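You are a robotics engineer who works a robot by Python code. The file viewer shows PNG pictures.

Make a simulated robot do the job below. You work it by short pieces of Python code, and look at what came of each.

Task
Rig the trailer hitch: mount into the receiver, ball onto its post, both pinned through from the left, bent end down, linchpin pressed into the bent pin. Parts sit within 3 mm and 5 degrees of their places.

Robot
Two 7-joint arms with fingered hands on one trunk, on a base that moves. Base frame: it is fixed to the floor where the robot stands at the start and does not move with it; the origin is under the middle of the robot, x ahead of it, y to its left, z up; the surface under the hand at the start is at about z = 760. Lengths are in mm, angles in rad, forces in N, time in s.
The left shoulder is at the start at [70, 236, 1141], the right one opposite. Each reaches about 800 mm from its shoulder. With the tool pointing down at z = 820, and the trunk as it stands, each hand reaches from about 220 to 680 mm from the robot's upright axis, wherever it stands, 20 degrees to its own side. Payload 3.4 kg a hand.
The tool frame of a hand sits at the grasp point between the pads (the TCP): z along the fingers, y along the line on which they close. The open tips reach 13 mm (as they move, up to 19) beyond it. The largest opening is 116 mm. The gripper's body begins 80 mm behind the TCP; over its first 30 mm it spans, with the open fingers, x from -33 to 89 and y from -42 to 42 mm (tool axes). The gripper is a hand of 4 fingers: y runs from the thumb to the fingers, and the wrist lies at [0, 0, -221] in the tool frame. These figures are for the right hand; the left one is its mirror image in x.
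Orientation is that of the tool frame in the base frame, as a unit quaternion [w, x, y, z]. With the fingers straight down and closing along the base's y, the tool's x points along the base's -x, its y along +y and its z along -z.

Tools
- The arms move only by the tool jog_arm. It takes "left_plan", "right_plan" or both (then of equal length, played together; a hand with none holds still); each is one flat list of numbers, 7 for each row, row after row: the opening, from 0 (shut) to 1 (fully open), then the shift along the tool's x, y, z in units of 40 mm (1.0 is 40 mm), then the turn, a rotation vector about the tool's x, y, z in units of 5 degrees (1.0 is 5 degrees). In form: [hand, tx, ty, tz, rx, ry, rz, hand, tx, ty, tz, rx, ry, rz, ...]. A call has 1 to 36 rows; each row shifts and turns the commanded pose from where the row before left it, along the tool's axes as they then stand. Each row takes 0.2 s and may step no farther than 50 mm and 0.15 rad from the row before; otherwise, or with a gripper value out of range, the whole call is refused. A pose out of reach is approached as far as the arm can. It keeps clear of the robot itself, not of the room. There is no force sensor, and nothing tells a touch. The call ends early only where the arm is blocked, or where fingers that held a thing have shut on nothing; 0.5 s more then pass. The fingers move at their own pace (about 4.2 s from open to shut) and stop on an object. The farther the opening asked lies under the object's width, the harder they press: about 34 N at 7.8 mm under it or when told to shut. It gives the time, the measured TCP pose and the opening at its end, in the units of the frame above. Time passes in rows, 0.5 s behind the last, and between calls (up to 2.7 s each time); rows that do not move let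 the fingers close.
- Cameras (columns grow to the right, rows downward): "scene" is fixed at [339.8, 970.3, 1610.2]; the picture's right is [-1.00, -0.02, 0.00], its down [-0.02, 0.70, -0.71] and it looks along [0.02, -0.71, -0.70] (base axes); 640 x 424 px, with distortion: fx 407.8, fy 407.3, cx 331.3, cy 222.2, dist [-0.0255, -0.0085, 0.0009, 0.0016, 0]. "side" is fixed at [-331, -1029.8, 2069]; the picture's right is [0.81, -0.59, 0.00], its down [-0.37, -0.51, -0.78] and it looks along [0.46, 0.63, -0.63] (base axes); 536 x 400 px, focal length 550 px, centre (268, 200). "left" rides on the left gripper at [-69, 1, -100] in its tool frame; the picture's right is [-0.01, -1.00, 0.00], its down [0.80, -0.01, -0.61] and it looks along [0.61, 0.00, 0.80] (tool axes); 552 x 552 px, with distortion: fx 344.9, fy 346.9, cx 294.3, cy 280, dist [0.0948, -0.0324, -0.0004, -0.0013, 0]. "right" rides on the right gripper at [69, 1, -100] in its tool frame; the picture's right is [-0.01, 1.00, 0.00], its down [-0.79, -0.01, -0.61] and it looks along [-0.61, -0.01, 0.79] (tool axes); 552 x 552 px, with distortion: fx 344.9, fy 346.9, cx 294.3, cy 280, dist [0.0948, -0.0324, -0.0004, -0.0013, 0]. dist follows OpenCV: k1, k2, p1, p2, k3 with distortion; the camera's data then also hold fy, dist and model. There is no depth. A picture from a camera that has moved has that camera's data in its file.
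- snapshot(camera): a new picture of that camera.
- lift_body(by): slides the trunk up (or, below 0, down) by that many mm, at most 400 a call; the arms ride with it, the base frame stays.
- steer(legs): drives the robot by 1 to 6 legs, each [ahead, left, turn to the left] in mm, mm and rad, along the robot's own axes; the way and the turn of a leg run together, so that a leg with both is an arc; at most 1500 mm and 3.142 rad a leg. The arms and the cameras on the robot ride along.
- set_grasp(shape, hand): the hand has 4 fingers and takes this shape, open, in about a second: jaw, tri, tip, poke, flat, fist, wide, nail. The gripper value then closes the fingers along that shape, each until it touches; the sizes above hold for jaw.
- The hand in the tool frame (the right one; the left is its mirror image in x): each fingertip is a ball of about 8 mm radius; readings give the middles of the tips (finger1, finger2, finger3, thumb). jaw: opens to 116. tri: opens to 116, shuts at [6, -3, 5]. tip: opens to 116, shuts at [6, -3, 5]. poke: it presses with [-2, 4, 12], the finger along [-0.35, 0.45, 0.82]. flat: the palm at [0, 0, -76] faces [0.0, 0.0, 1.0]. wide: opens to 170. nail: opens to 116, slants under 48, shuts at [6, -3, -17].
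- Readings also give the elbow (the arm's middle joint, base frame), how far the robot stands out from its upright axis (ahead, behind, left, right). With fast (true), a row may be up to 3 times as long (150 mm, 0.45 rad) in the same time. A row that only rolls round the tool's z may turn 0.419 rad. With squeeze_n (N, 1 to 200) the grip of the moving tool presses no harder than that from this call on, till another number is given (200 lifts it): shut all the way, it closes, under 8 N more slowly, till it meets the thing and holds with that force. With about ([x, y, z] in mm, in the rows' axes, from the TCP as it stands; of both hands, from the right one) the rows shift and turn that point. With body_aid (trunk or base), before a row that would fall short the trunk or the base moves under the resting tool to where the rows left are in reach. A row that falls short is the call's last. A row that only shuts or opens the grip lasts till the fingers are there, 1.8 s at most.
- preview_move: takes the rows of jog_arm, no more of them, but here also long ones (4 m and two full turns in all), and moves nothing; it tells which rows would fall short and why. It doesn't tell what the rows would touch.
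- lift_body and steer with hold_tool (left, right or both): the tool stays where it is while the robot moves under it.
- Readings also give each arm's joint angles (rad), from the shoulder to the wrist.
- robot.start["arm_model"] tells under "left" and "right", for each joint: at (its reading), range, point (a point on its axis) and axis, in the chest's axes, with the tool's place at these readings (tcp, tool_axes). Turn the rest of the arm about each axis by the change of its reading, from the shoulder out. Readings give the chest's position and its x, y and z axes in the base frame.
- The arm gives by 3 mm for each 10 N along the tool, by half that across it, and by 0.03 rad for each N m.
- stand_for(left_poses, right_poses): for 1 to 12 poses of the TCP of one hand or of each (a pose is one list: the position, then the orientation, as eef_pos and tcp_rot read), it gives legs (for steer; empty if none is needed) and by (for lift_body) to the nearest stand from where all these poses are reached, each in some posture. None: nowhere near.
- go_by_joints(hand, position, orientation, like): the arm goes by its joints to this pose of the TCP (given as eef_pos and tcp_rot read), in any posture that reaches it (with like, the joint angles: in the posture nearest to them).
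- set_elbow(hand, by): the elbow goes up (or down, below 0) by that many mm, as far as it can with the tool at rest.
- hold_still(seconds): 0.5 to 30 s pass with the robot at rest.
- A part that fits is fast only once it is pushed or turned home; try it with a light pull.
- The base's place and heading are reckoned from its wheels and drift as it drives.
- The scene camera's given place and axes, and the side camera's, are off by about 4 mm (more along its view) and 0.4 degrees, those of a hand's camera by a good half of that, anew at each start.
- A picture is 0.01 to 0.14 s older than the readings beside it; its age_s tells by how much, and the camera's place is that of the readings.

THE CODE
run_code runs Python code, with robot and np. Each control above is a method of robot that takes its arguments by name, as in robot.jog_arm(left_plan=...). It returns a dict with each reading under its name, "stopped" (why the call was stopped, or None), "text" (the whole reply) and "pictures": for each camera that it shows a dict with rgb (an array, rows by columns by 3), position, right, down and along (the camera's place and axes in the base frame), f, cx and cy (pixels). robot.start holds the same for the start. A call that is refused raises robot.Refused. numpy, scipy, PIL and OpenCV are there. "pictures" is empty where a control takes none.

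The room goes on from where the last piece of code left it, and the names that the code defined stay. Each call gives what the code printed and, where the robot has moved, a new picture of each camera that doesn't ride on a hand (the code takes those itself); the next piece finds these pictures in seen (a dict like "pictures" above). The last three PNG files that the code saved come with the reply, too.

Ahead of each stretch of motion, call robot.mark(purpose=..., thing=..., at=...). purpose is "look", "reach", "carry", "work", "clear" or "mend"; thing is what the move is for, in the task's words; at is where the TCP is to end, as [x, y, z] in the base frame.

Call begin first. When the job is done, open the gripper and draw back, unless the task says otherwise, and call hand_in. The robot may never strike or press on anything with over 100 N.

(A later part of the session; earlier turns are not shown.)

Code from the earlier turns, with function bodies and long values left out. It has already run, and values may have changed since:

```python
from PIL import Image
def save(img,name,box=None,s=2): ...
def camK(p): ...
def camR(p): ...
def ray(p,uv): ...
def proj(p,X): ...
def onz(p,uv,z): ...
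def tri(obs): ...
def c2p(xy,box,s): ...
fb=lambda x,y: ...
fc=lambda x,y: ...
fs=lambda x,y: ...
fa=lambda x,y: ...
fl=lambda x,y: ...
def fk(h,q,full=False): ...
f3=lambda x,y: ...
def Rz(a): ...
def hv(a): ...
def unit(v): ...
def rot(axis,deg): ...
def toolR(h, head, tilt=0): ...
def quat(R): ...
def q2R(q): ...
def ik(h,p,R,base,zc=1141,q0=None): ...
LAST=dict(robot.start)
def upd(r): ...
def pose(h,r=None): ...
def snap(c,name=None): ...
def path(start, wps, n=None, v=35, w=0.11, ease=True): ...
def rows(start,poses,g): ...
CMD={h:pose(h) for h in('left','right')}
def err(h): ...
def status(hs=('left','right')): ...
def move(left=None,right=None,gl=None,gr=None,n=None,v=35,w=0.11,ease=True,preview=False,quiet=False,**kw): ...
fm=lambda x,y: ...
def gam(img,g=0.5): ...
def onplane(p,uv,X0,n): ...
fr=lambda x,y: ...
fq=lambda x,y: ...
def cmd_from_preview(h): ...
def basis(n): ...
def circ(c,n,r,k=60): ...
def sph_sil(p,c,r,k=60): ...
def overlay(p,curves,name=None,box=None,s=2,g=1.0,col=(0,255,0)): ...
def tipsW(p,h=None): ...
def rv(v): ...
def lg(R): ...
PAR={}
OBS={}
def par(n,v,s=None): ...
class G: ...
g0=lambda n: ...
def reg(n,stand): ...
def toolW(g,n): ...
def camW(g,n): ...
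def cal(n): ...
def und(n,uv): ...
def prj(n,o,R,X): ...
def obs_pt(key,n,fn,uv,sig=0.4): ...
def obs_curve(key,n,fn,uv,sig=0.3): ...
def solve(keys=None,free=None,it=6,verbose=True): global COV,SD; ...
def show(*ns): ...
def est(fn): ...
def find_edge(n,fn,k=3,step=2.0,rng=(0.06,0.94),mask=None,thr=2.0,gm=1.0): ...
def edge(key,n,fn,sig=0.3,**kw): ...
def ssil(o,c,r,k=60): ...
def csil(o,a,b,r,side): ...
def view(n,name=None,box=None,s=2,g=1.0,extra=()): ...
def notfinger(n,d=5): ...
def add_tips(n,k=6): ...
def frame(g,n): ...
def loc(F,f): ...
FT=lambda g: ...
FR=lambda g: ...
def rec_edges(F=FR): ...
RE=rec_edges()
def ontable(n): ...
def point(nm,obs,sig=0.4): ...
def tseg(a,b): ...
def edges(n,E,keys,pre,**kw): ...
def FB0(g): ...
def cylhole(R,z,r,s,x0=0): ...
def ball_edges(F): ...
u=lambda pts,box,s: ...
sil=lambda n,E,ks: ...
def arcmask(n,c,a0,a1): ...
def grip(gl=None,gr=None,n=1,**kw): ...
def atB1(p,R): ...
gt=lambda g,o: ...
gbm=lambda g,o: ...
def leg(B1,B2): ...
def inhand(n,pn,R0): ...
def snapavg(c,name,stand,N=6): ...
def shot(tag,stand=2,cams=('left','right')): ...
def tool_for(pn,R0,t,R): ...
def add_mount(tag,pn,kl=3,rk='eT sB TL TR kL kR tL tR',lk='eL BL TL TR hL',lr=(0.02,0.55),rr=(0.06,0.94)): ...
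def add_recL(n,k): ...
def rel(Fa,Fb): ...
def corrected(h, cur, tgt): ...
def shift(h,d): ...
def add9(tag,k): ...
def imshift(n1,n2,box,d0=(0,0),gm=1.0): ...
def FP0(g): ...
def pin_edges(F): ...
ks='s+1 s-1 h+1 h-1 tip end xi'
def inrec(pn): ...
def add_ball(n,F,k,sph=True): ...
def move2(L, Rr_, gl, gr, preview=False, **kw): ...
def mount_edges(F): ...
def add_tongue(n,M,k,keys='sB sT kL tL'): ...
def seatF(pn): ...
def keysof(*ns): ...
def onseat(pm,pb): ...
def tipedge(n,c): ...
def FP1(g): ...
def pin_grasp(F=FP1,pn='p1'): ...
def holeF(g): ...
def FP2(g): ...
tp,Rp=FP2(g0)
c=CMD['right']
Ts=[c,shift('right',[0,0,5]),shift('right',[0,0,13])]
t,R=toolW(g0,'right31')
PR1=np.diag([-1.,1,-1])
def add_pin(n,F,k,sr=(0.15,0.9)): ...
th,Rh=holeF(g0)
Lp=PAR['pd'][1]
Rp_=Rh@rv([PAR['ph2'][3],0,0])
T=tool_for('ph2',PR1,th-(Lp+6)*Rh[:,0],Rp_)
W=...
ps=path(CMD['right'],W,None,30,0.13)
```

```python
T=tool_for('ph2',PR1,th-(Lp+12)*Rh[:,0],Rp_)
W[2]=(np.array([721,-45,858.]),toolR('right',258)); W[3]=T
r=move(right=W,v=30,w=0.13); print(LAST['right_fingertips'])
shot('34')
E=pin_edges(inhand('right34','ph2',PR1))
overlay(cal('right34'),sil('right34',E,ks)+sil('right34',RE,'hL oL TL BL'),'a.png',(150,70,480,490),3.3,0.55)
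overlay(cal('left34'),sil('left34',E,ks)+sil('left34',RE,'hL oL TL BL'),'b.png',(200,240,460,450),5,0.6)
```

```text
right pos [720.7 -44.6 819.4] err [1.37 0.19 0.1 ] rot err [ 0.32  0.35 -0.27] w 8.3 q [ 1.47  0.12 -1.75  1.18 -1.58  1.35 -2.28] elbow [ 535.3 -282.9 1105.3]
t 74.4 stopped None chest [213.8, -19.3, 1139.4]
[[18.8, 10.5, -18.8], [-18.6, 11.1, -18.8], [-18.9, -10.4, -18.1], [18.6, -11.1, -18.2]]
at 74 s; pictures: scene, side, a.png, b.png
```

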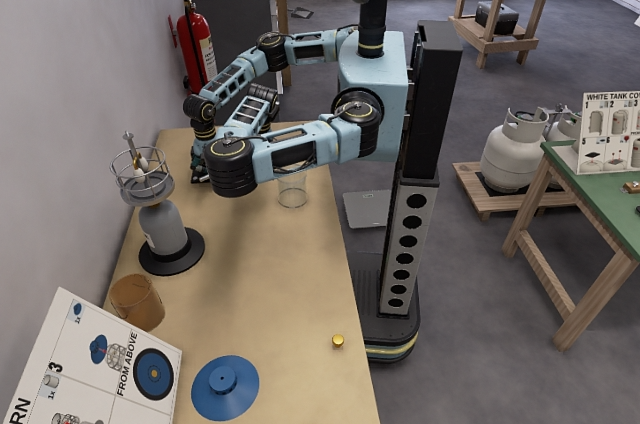

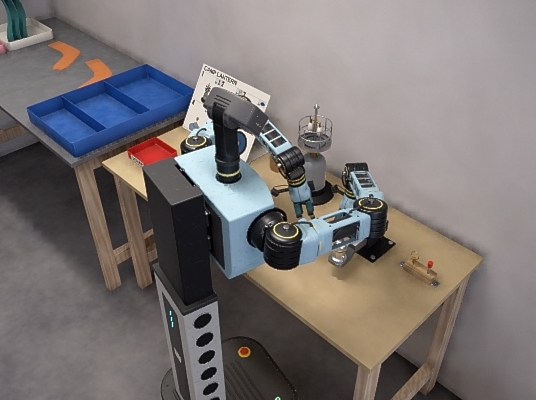

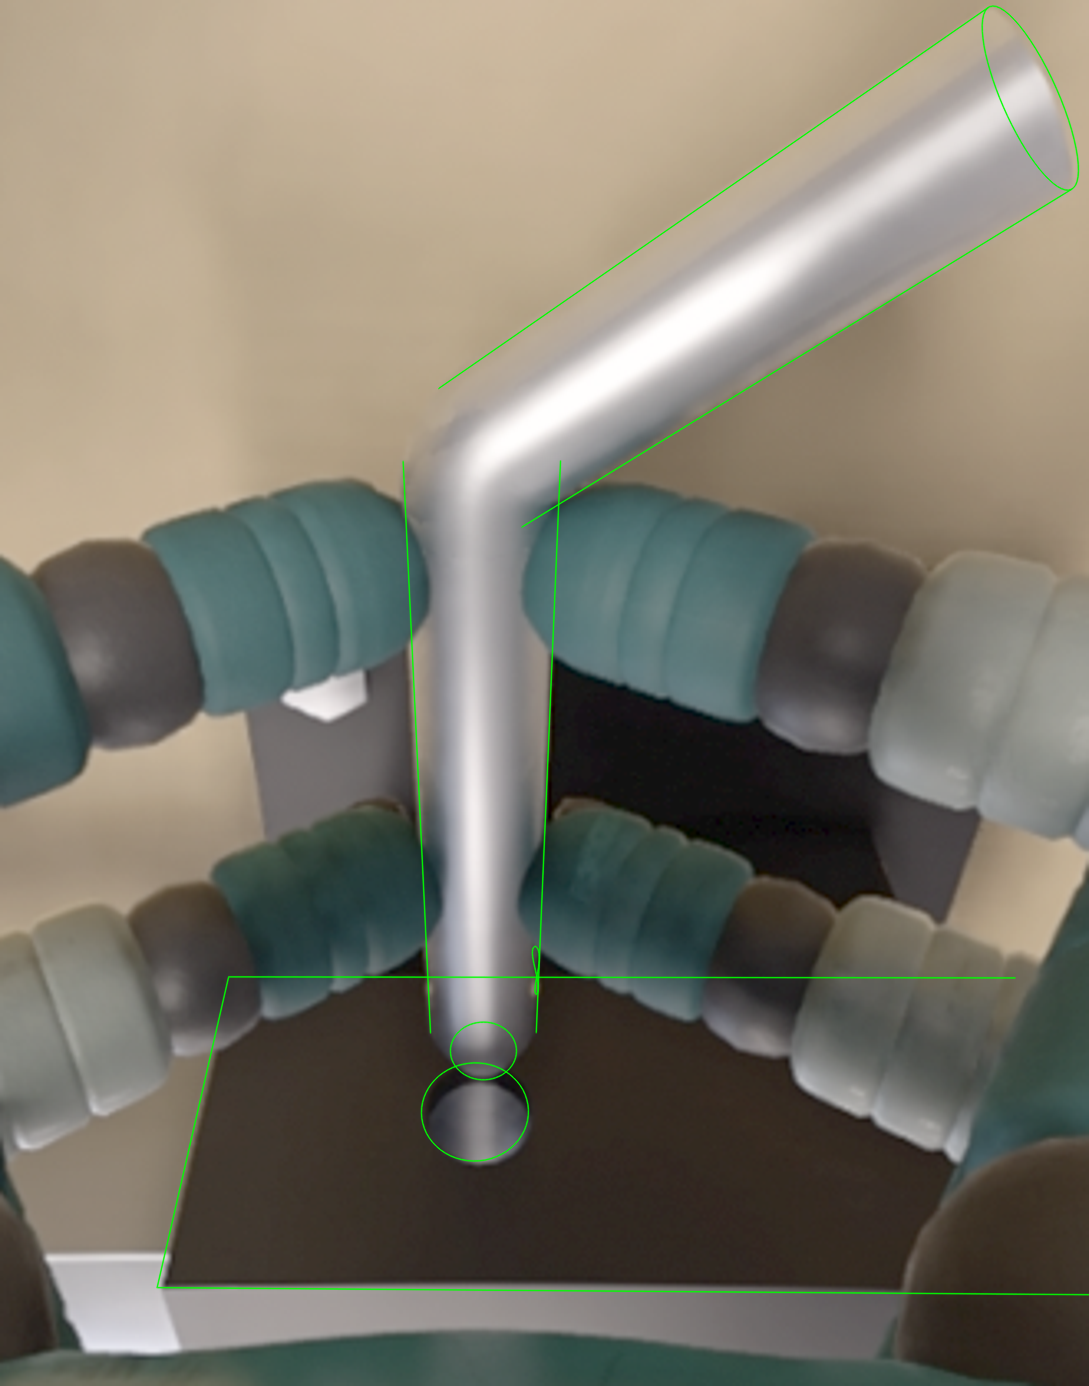

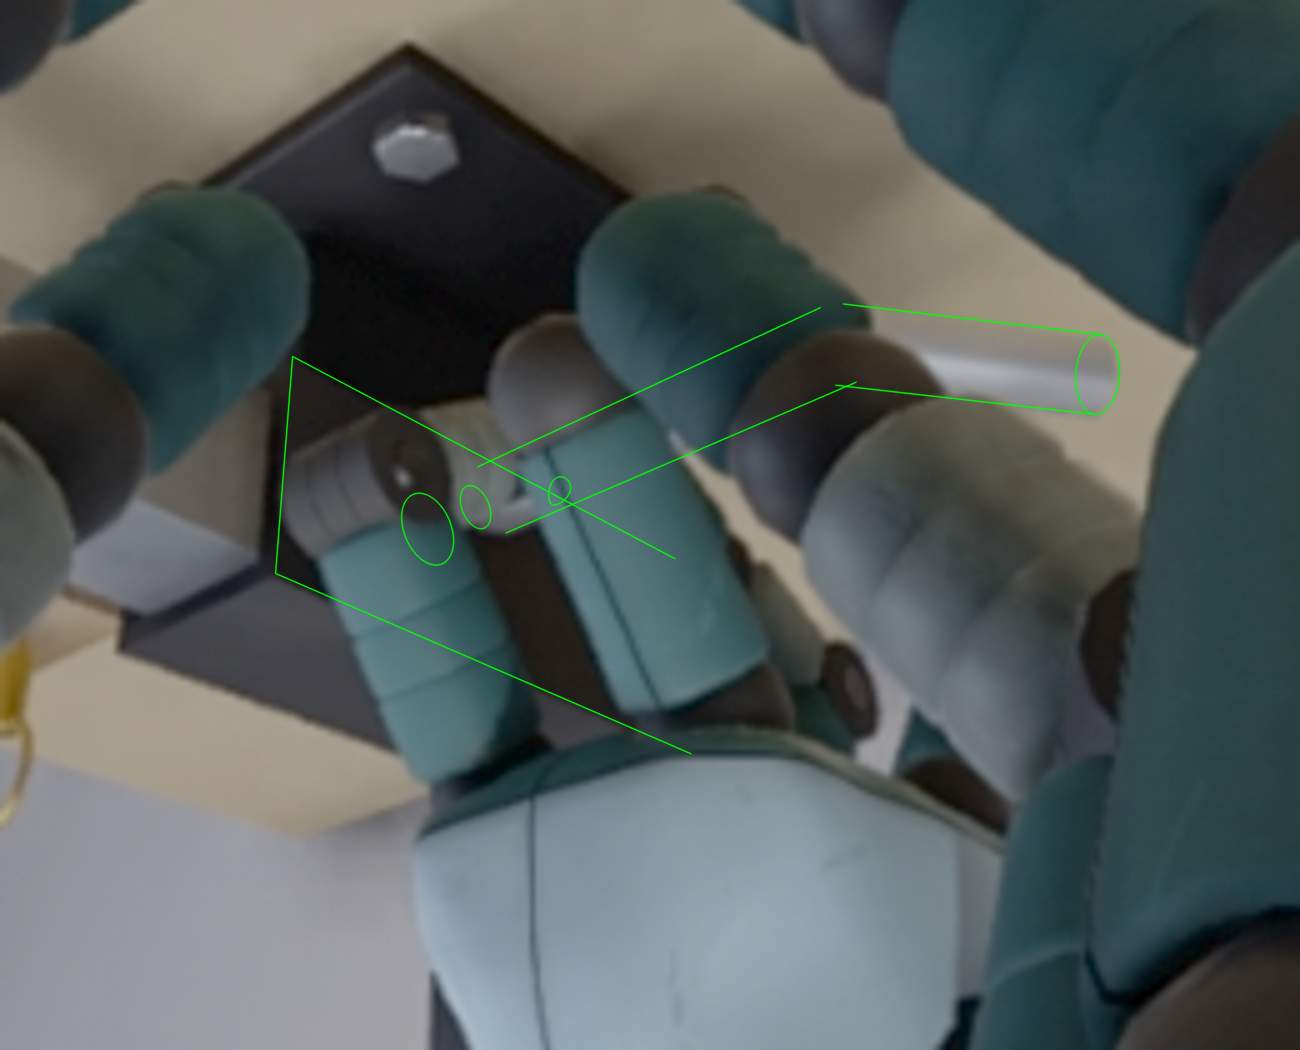

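```python
par('ph3',PAR['ph2']+[0,0,0.5,0,0,0],[0.4,0.4,0.7,3,0.8,0.4])
F34=inhand('right34','ph3',PR1); E=pin_edges(F34)
for k in (3,2,1.5):
    m=notfinger('right34',4)
    edges('right34',E,'s+1 s-1','p',k=min(k,2),rng=(0.22,0.99),sig=0.5,mask=m); edges('right34',E,'h-1','p',k=min(k,2),rng=(0.2,0.6),sig=0.7,mask=m)
    edge('rhL','right34',RE['hL'],k=k,rng=(0,1),mask=arcmask('right34',th,150,390),thr=1,step=1.5)
    edge('rTL','right34',RE['TL'],k=k,rng=(0.03,0.75),thr=1); edge('roL','right34',RE['oL'],k=k,rng=(0.35,0.95),thr=1)
    edges('left34',E,'h+1 h-1','p',k=1.5,rng=(0.5,0.9),sig=0.5); edge('roT','left34',RE['oT'],k=1.5,thr=1); edge('rTR','left34',RE['TR'],k=1.5,rng=(0.05,0.55))
    solve(it=2,verbose=False)
def tipF(F):
    def f(g):
        t,R=F(g); return t+R[:,0]*g('pd')[1],R
    return f
show('ph3','recd','v_right34'); print(est(rel(holeF,tipF(F34))))
view('right34','a.png',(250,340,340,470),10,0.5); overlay(cal('right34'),[],'b.png',(265,365,325,430),18,0.5)
```

```text
ph3 [ 28.18   0.12 -14.73   0.47  -0.15  -0.14] +- [0.28 0.18 0.5  1.3  0.7  0.2 ]
recd [ 20.91  16.14 109.65  34.85   6.76] +- [0.02 0.1  0.18 0.08 0.05]
v_right34 [-0.3   0.08 -0.09  0.    0.   -0.01] +- [0.18 0.25 0.17 0.05 0.05 0.05]
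(array([-11.4 ,   0.45,  -0.87,   0.27,   0.13,  -0.23]), array([1.15, 0.18, 1.01, 1.3 , 0.7 , 0.21]))
at 74 s; pictures: a.png, b.png
```

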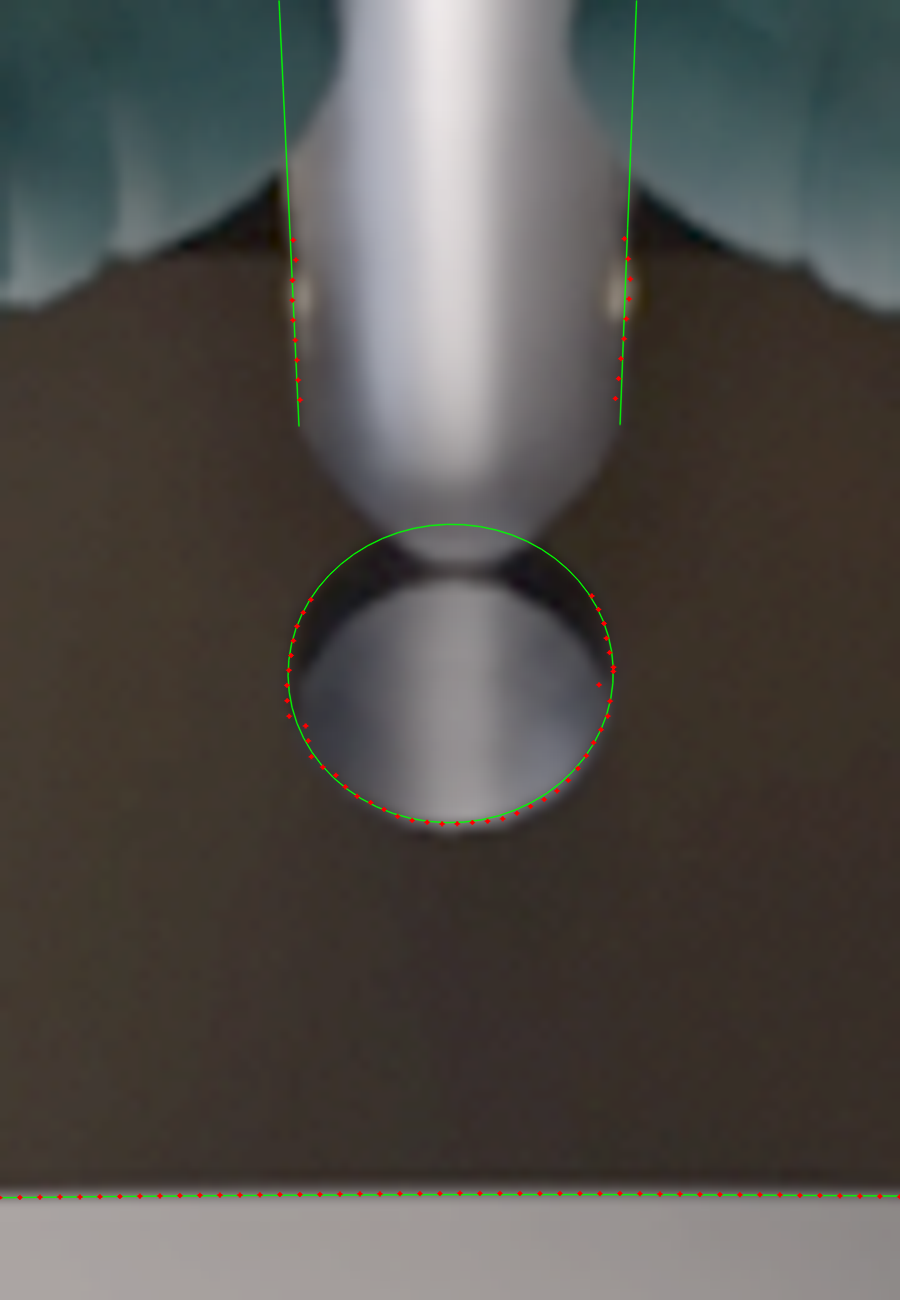

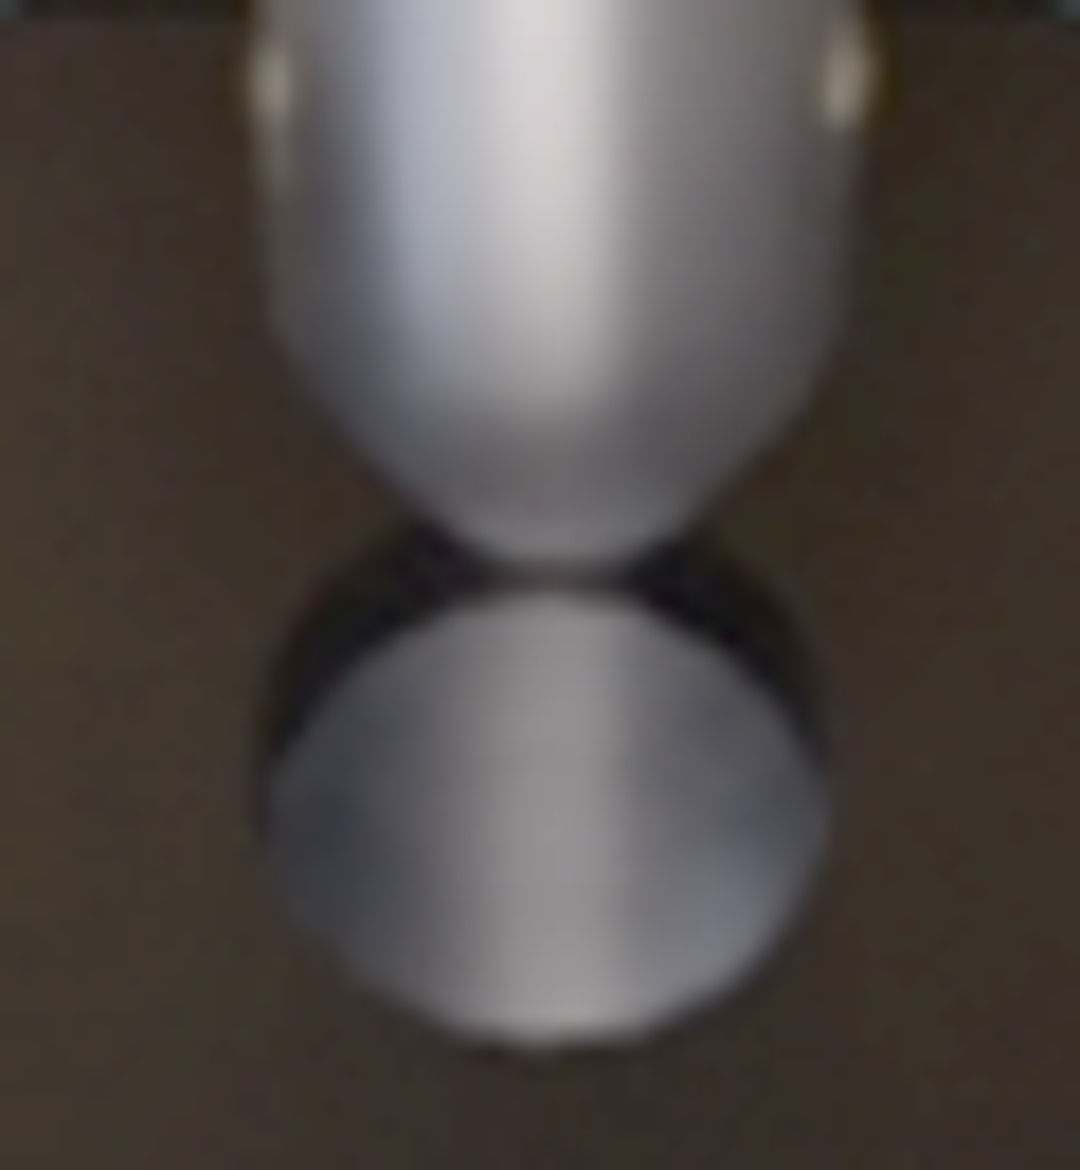

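```python
th,Rh=holeF(g0); cur=tipF(F34)(g0)
Rt_=Rh@rv([0.27,0,0])
W=[corrected('right',cur,(th+Rh@[d,0.12,-0.35],Rt_)) for d in (-3,9)]
robot.mark(purpose='work',thing='bent pin into the receiver',at=[724,-75,820])
r=move(right=W,n=7); print(LAST['right_fingertips'])
shot('35',2,('right',))
E=pin_edges(inhand('right35','ph3',PR1))
print(rel(holeF,tipF(inhand('right35','ph3',PR1)))(g0))
overlay(cal('right35'),sil('right35',E,'s+1 s-1 h+1 h-1 end')+sil('right35',RE,'oL TL'),'a.png',(150,70,480,490),3.3,0.55)
overlay(cal('right35'),[],'b.png',(265,345,325,420),14,0.5)
```

```text
right pos [721.3 -63.9 820.4] err [-0.46  1.19  0.69] rot err [-0.11  0.25  0.08] w 8.3 q [ 1.48  0.17 -1.76  1.22 -1.59  1.36 -2.3 ] elbow [ 534.1 -297.5 1111.9]
t 76.3 stopped None chest [213.8, -19.4, 1139.4]
[[18.8, 10.5, -18.8], [-18.6, 11.1, -18.8], [-18.9, -10.4, -18.1], [18.6, -11.1, -18.2]]
[ 8.24 -0.12  0.69  0.22 -0.44  0.3 ]
at 76 s; pictures: scene, side, a.png, b.png
```

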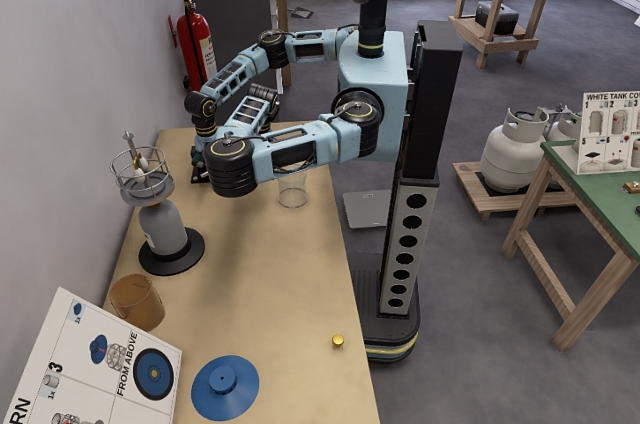

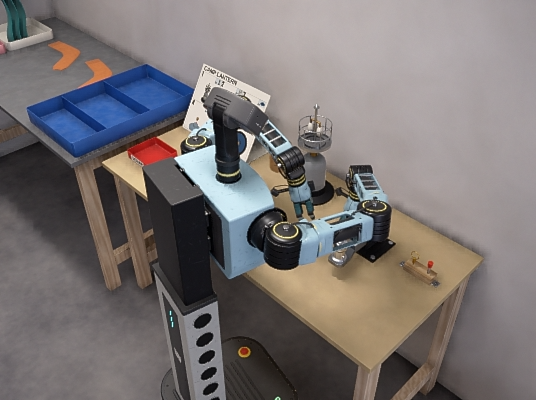

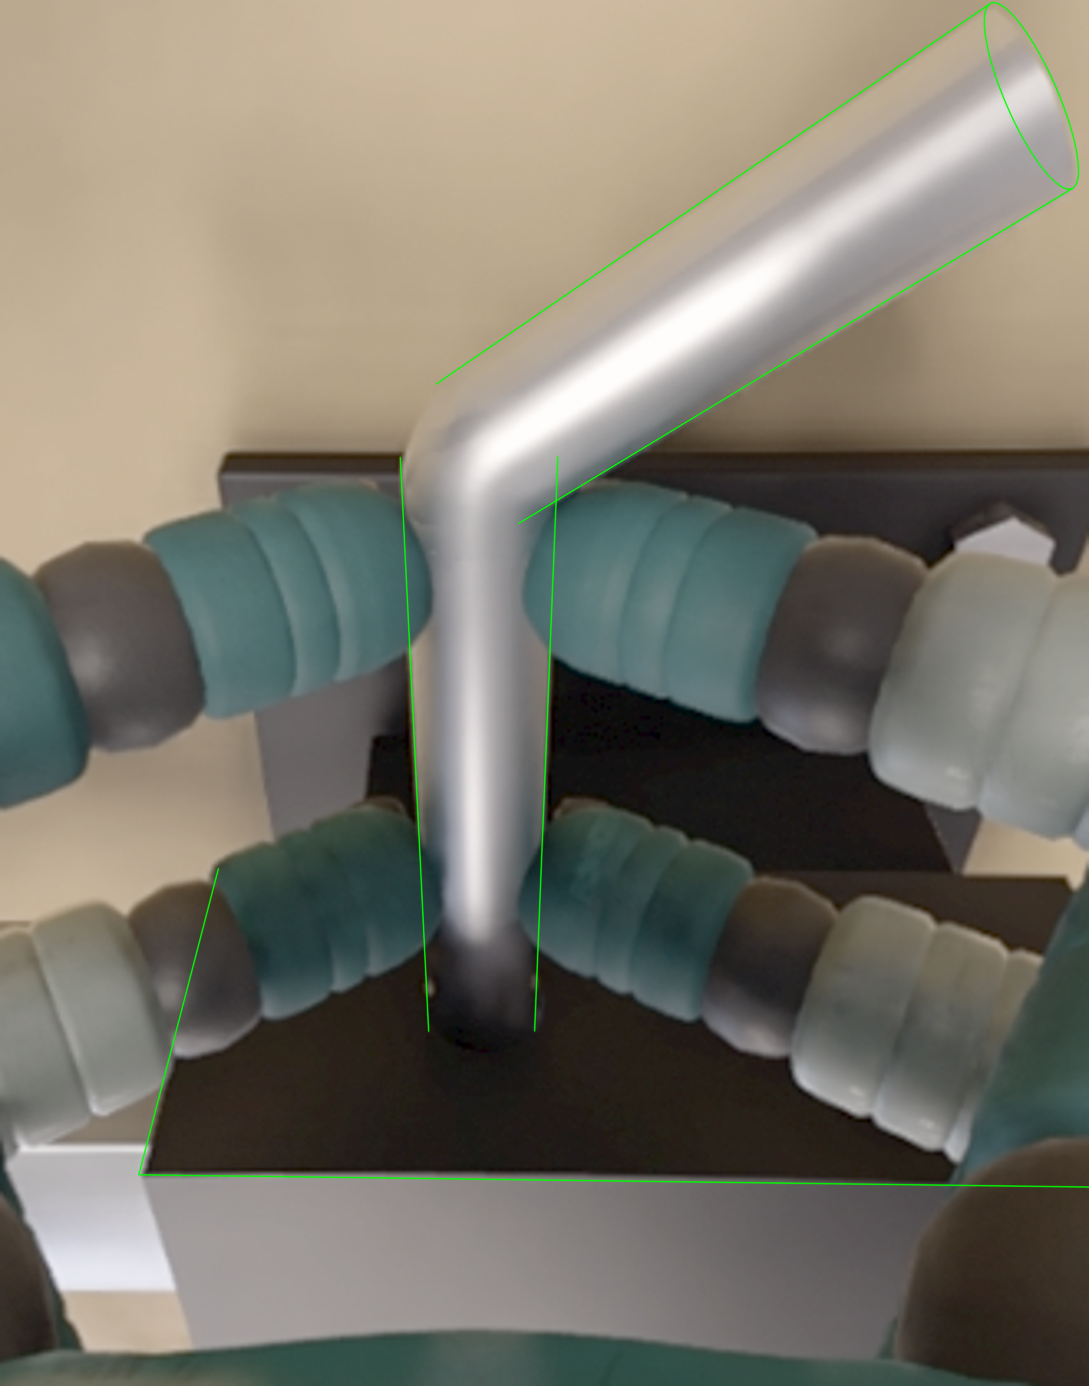

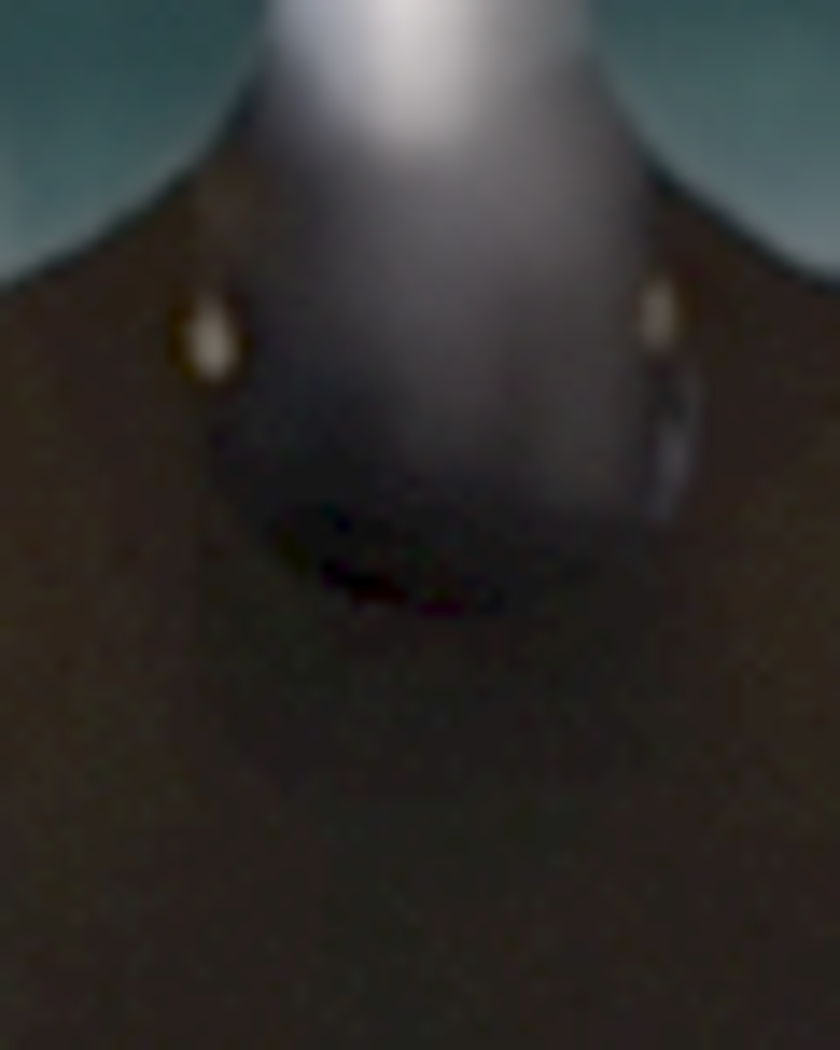

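```python
r=move(right=[shift('right',Rh@[3,0.35,-0.4]),shift('right',Rh@[11.5,0.35,-0.4])],n=4); print(LAST['right_fingertips'])
shot('36')
for k in (3,1.5):
    edge('rTL','right36',RE['TL'],k=k,rng=(0.03,0.72),thr=1); edge('roT','right36',RE['oT'],k=k,thr=1); edge('rTR','right36',RE['TR'],k=k,rng=(0.03,0.75))
    solve(keysof('right36'),['v_right36'],verbose=False)
E=pin_edges(inhand('right36','ph3',PR1))
print(rel(holeF,tipF(inhand('right36','ph3',PR1)))(g0))
overlay(cal('right36'),sil('right36',E,'s+1 s-1 h+1 h-1 end')+sil('right36',RE,'oL TL oT TR'),'a.png',(150,70,480,490),3.3,0.55)
overlay(cal('left36'),sil('left36',E,'h+1 h-1 end')+sil('left36',RE,'oL TL'),'b.png',(200,240,460,450),5,0.6)
```

```text
right pos [725.1 -77.5 818.7] err [ 1.33 -1.08 -0.61] rot err [-0.11  0.25  0.08] w 8.3 q [ 1.48  0.2  -1.76  1.24 -1.59  1.35 -2.31] elbow [ 533.  -307.5 1110.8]
t 77.6 stopped None chest [213.9, -19.4, 1139.4]
[[18.8, 10.5, -18.8], [-18.6, 11.1, -18.8], [-18.9, -10.4, -18.1], [18.6, -11.1, -18.2]]
[20.48  0.07 -0.64  0.2  -0.4   0.28]
at 78 s; pictures: scene, side, a.png, b.png
```

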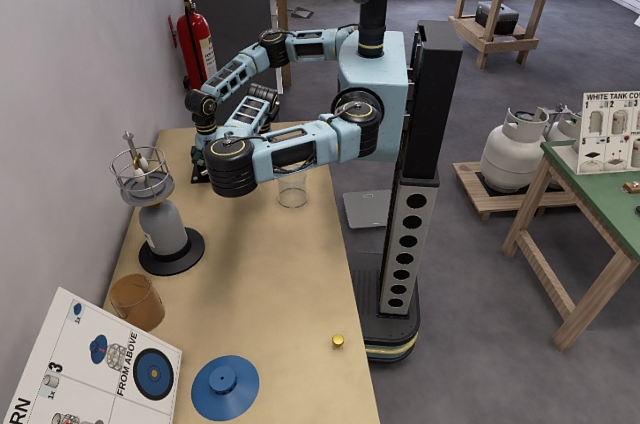

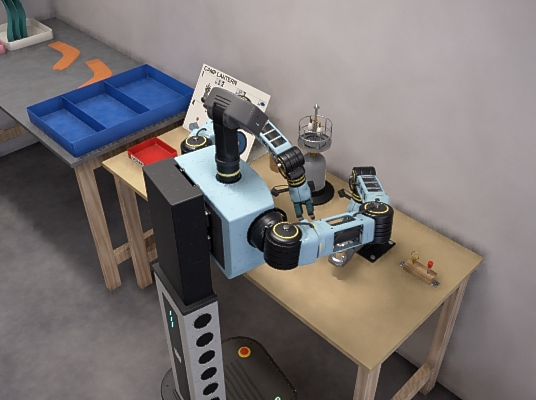

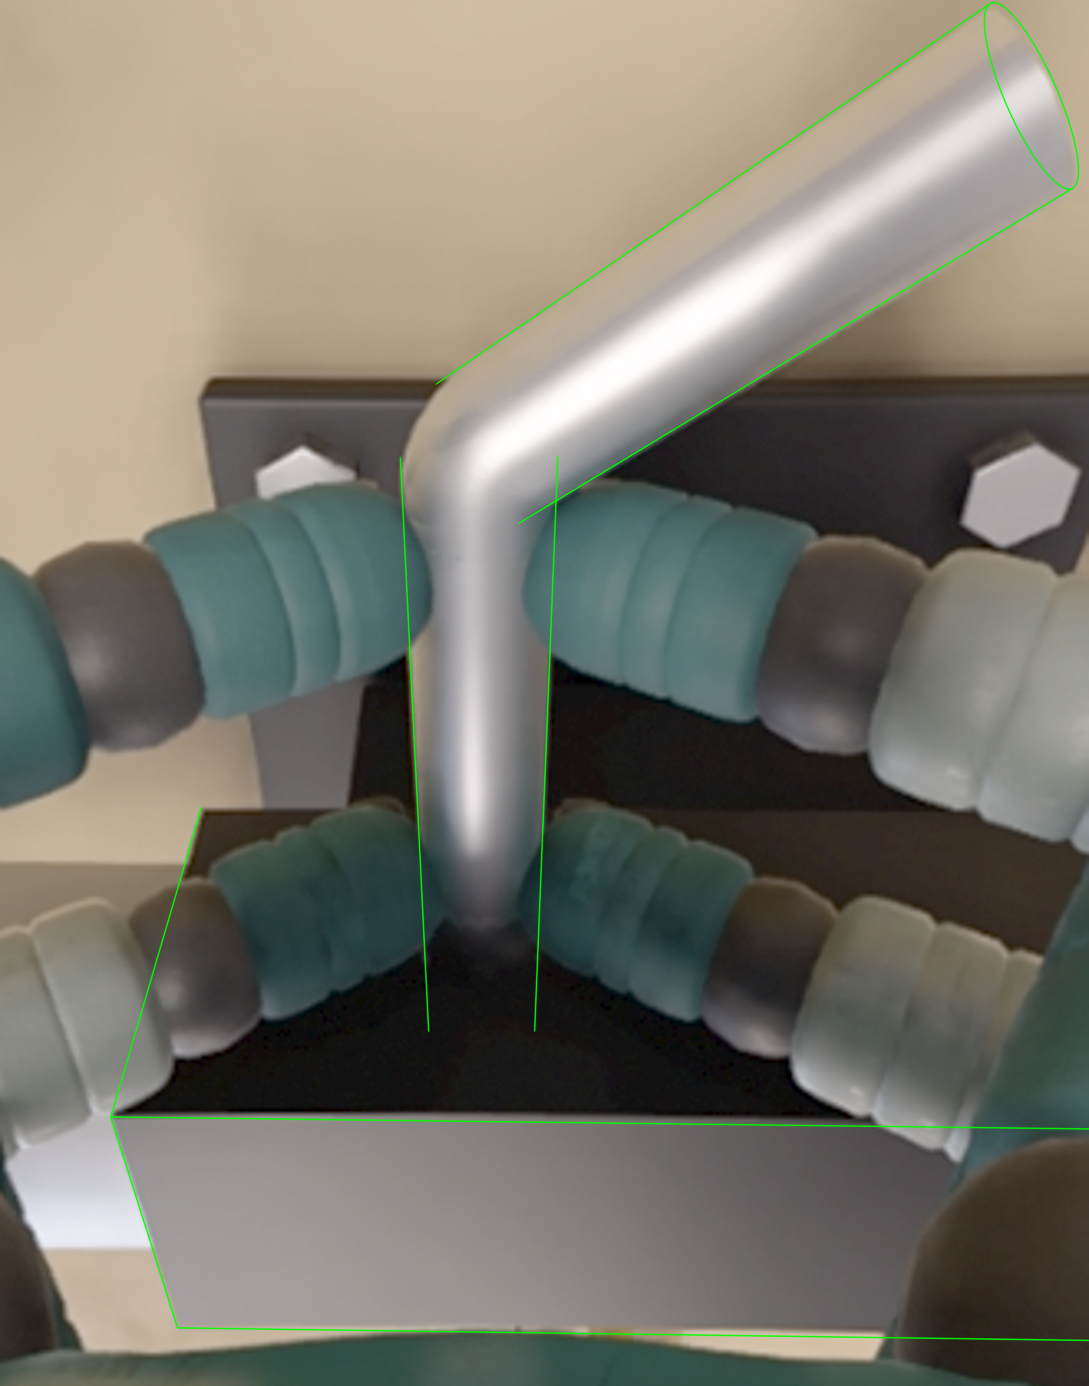

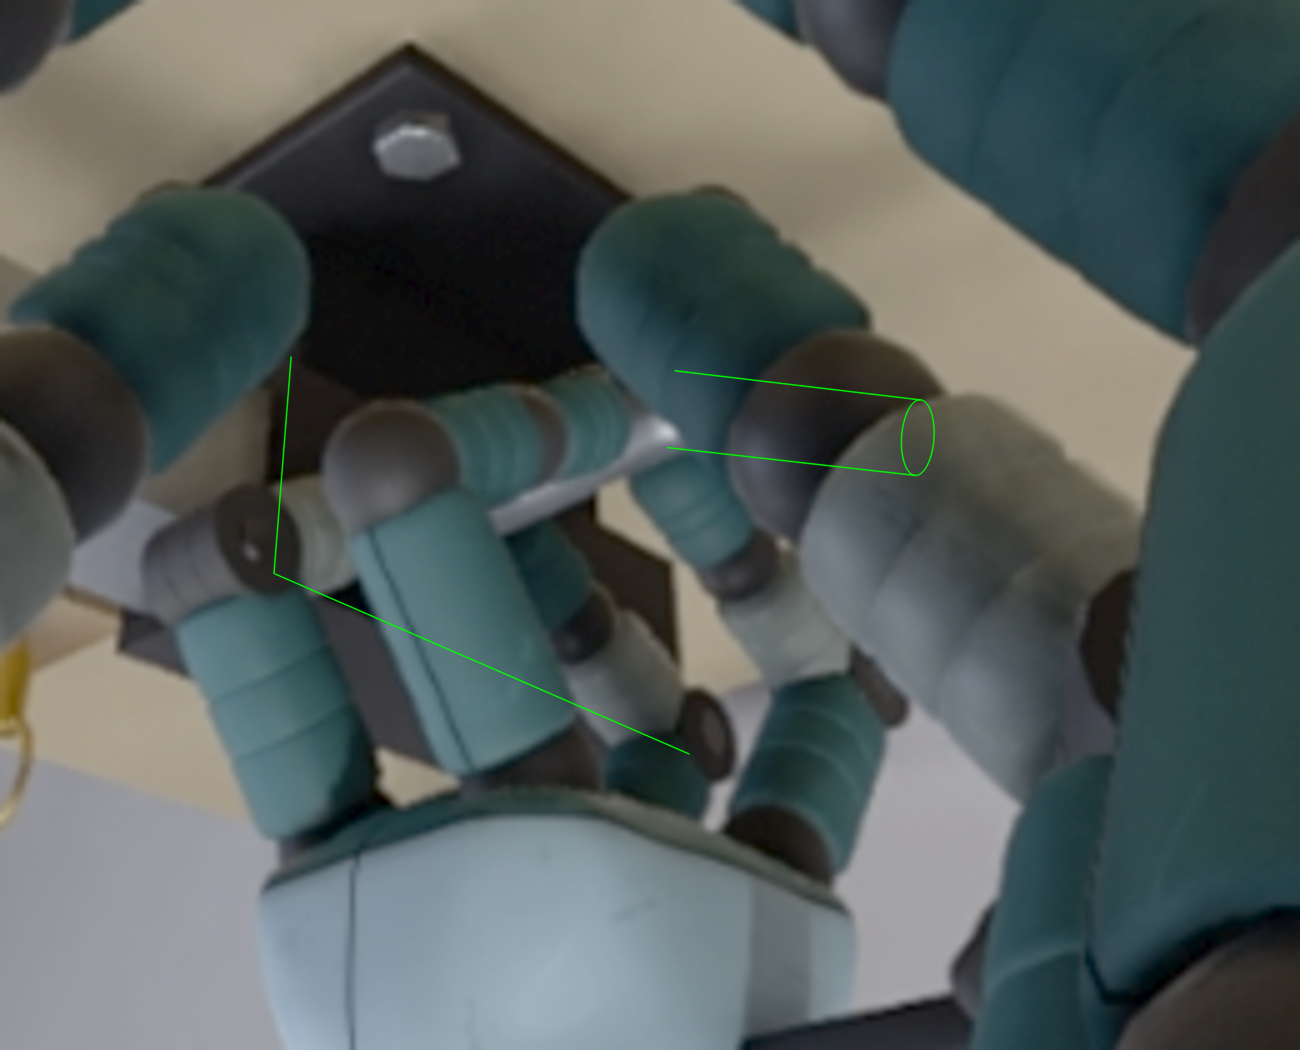

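```python
robot.mark(purpose='clear',thing='bent pin',at=[724,-72,875])
grip(gr=0.24)
shot('37')
E=pin_edges(inhand('right37','ph3',PR1))
overlay(cal('right37'),sil('right37',E,'s+1 s-1 h+1 h-1 end')+sil('right37',RE,'oL TL oT TR'),'a.png',(150,30,480,450),3.3,0.55)
overlay(cal('left37'),sil('left37',E,'h+1 h-1 end')+sil('left37',RE,'oL TL'),'b.png',(200,240,460,450),5,0.6)
```

```text
right pos [724.5 -76.5 819.8] err [ 0.73 -0.08  0.49] rot err [-0.11  0.25  0.08] w 27.4 q [ 1.48  0.2  -1.76  1.24 -1.59  1.35 -2.31] elbow [ 533.  -307.5 1110.8]
t 78.7 stopped None chest [213.7, -19.4, 1139.4]
right [[18.7, 20.9, -19.3], [-19.4, 21.6, -17.3], [-18.7, -21.4, -18.1], [19.1, -22.4, -16.9]]
at 79 s; pictures: scene, side, a.png, b.png
```

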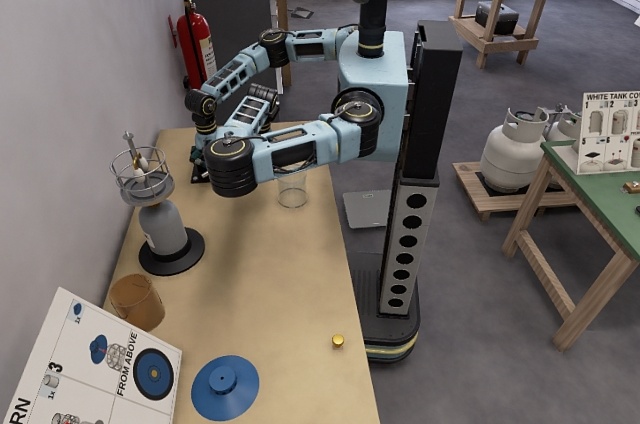

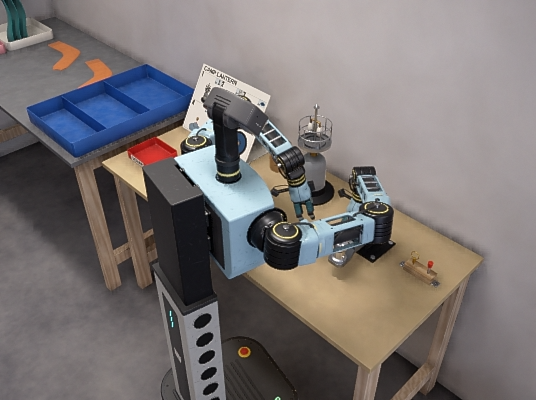

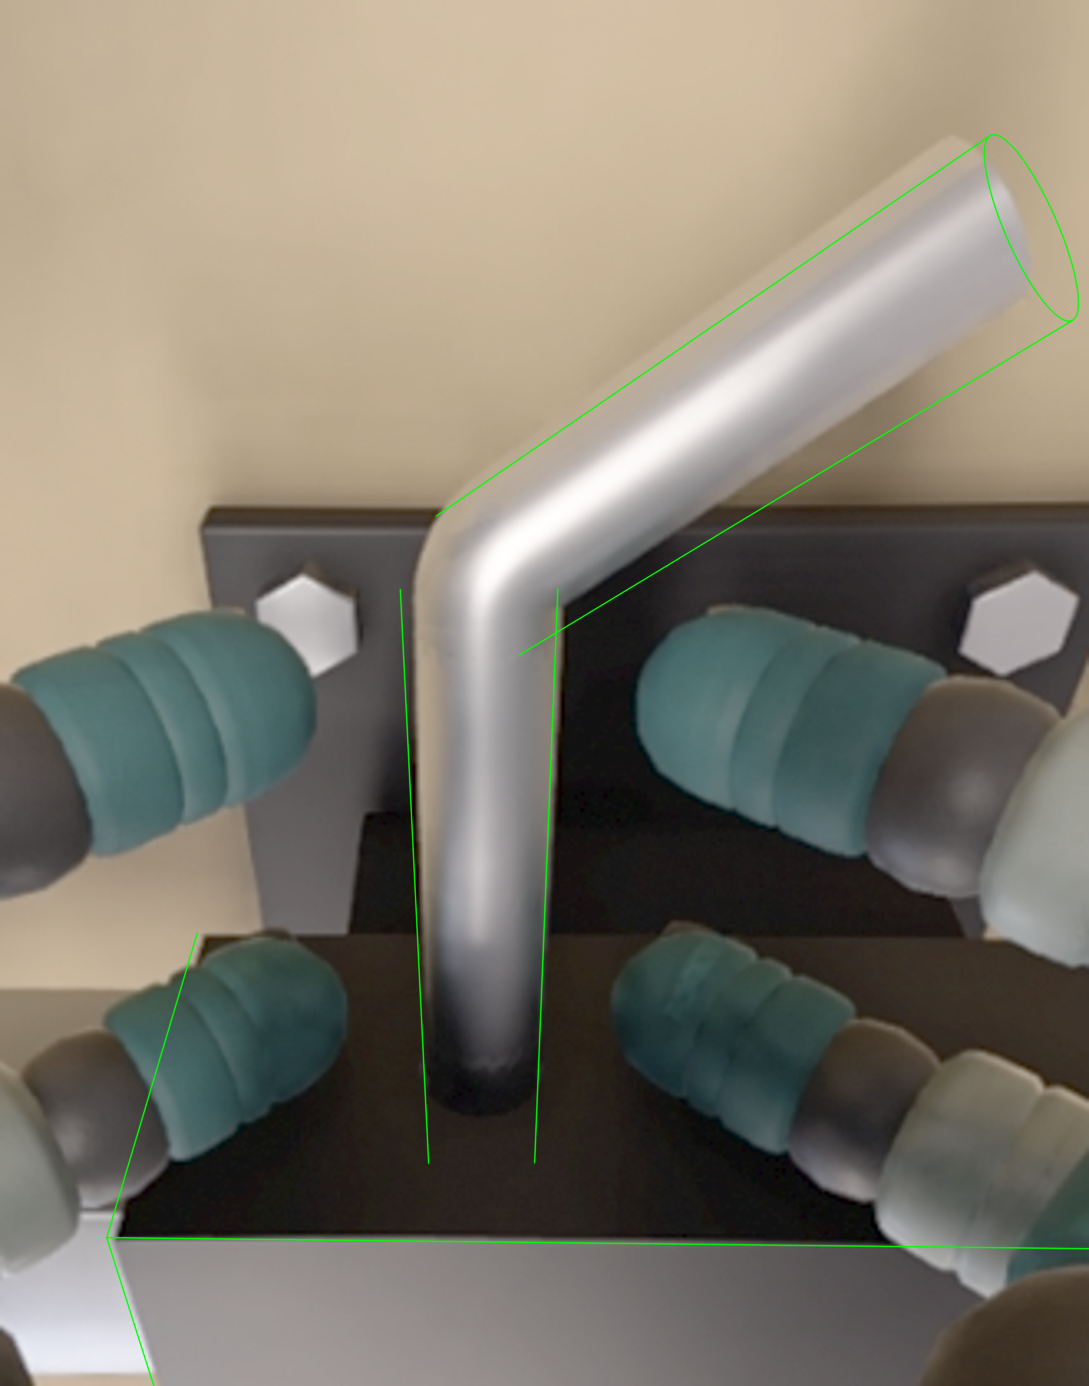

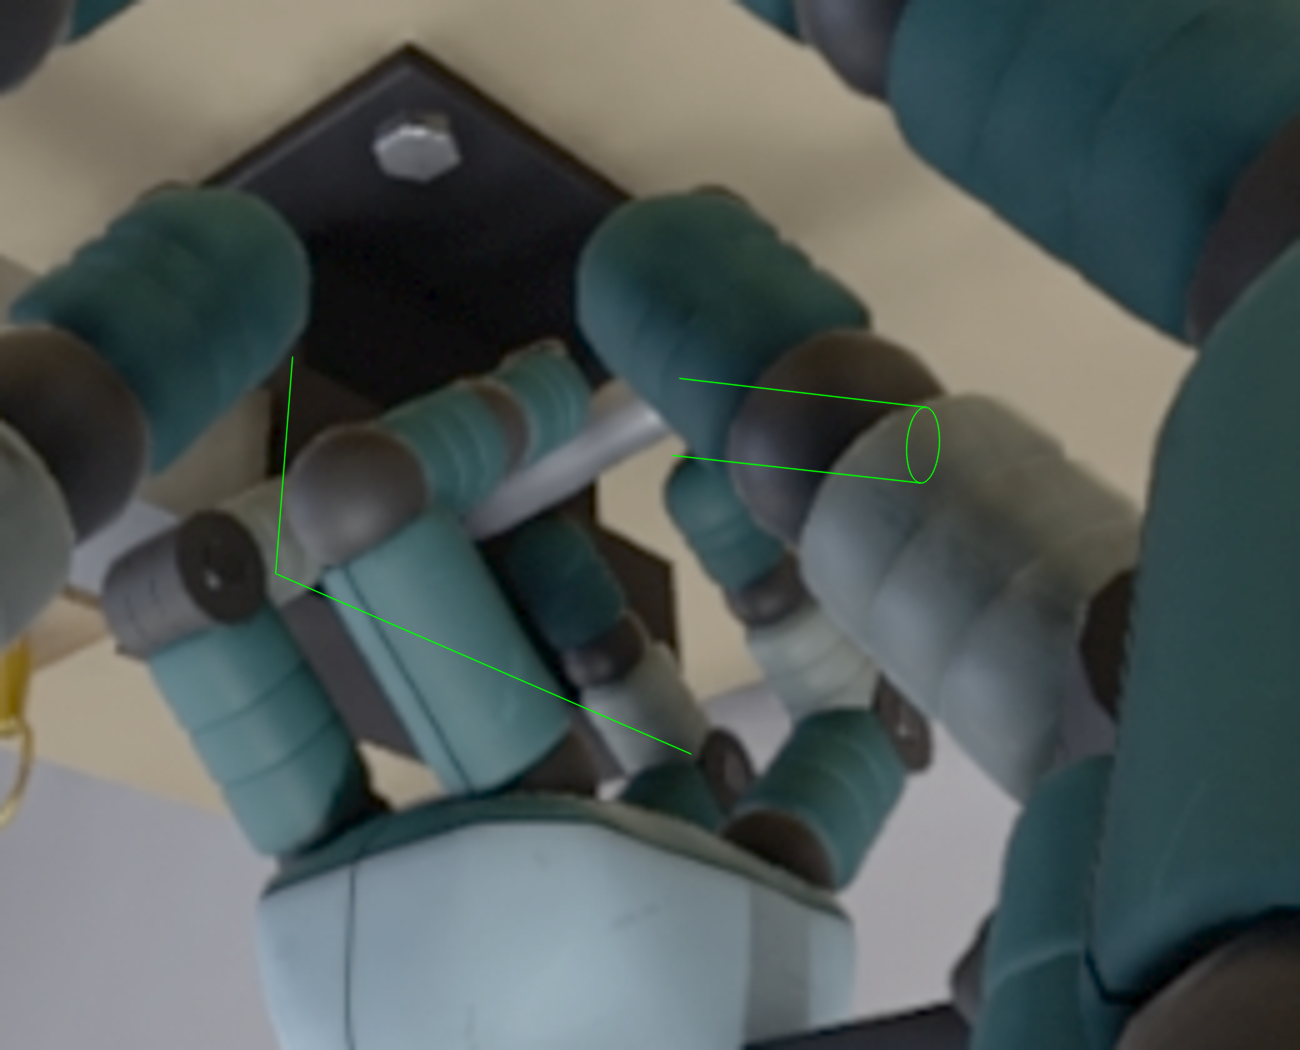

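```python
def inhole(pn):
    # knee distance from wall, offset y, z at the wall, turn of the handle downward, pitch, yaw
    def F(g):
        t,R=holeF(g); v=g(pn); R2=R@rv([0,v[4],v[5]])@rv([-v[3],0,0]); return t+R@[0,v[1],v[2]]-R2[:,0]*v[0],R2
    return F
par('q1',[57.5,0,-0.5,2,-3.5,0],[1.5,0.3,0.2,15,2,2]); Q1=pin_edges(inhole('q1'))
bx=(150,30)
obs_curve('ph+1','right37',Q1['h+1'],u([(950,136),(700,315),(450,508)],bx,3.3),0.7); obs_curve('ph-1','right37',Q1['h-1'],u([(570,602),(700,512),(880,395),(1030,297)],bx,3.3),0.7)
obs_curve('pend','right37',Q1['end'],u([(965,142),(1003,182),(1024,235)],bx,3.3),0.7)
for k in (4,2,1.5):
    edge('rTL','right37',RE['TL'],k=k,rng=(0.03,0.72),thr=1); edge('roT','right37',RE['oT'],k=k,thr=1); edge('rTR','right37',RE['TR'],k=k,rng=(0.03,0.75)); edge('rBL','right37',RE['BL'],k=k,rng=(0.42,0.9),mask=notfinger('right37',8),thr=1)
    edges('right37',Q1,'s+1 s-1','p',k=k,rng=(0.05,0.55))
    solve(keysof('right37'),['v_right37','q1'],verbose=False)
show('q1'); view('right37','a.png',(150,30,480,450),3,0.55)
print(PAR['redtop'])
ims=[]
for n,c,w in [('right0',[795,-314,810],45),('left17',[795,-314,810],45),('right29',[797,-335,805],75),('right13',[790,-287,810],60)]:
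    uv=proj(cal(n),c)[0].round().astype(int); b=(max(0,uv[0]-w),uv[1]-w,max(0,uv[0]-w)+2*w,uv[1]+w); print(n,b,660/(2*w)); ims.append(overlay(cal(n),[],None,b,660/(2*w),0.8)[:659,:659])
Image.fromarray(np.vstack([np.hstack(ims[:2]),np.hstack(ims[2:])])).save('b.png')
```

```text
q1 [56.94  0.19 -0.46  6.43 -4.71 -0.35] +- [0.18 0.14 0.2  1.22 0.52 0.2 ]
[ 792.99 -337.7   831.9 ]
right0 (np.int64(171), np.int64(249), np.int64(261), np.int64(339)) 7.333333333333333
left17 (np.int64(144), np.int64(346), np.int64(234), np.int64(436)) 7.333333333333333
right29 (0, np.int64(154), 150, np.int64(304)) 4.4
right13 (np.int64(145), np.int64(321), np.int64(265), np.int64(441)) 5.5
at 79 s; pictures: a.png, b.png
```

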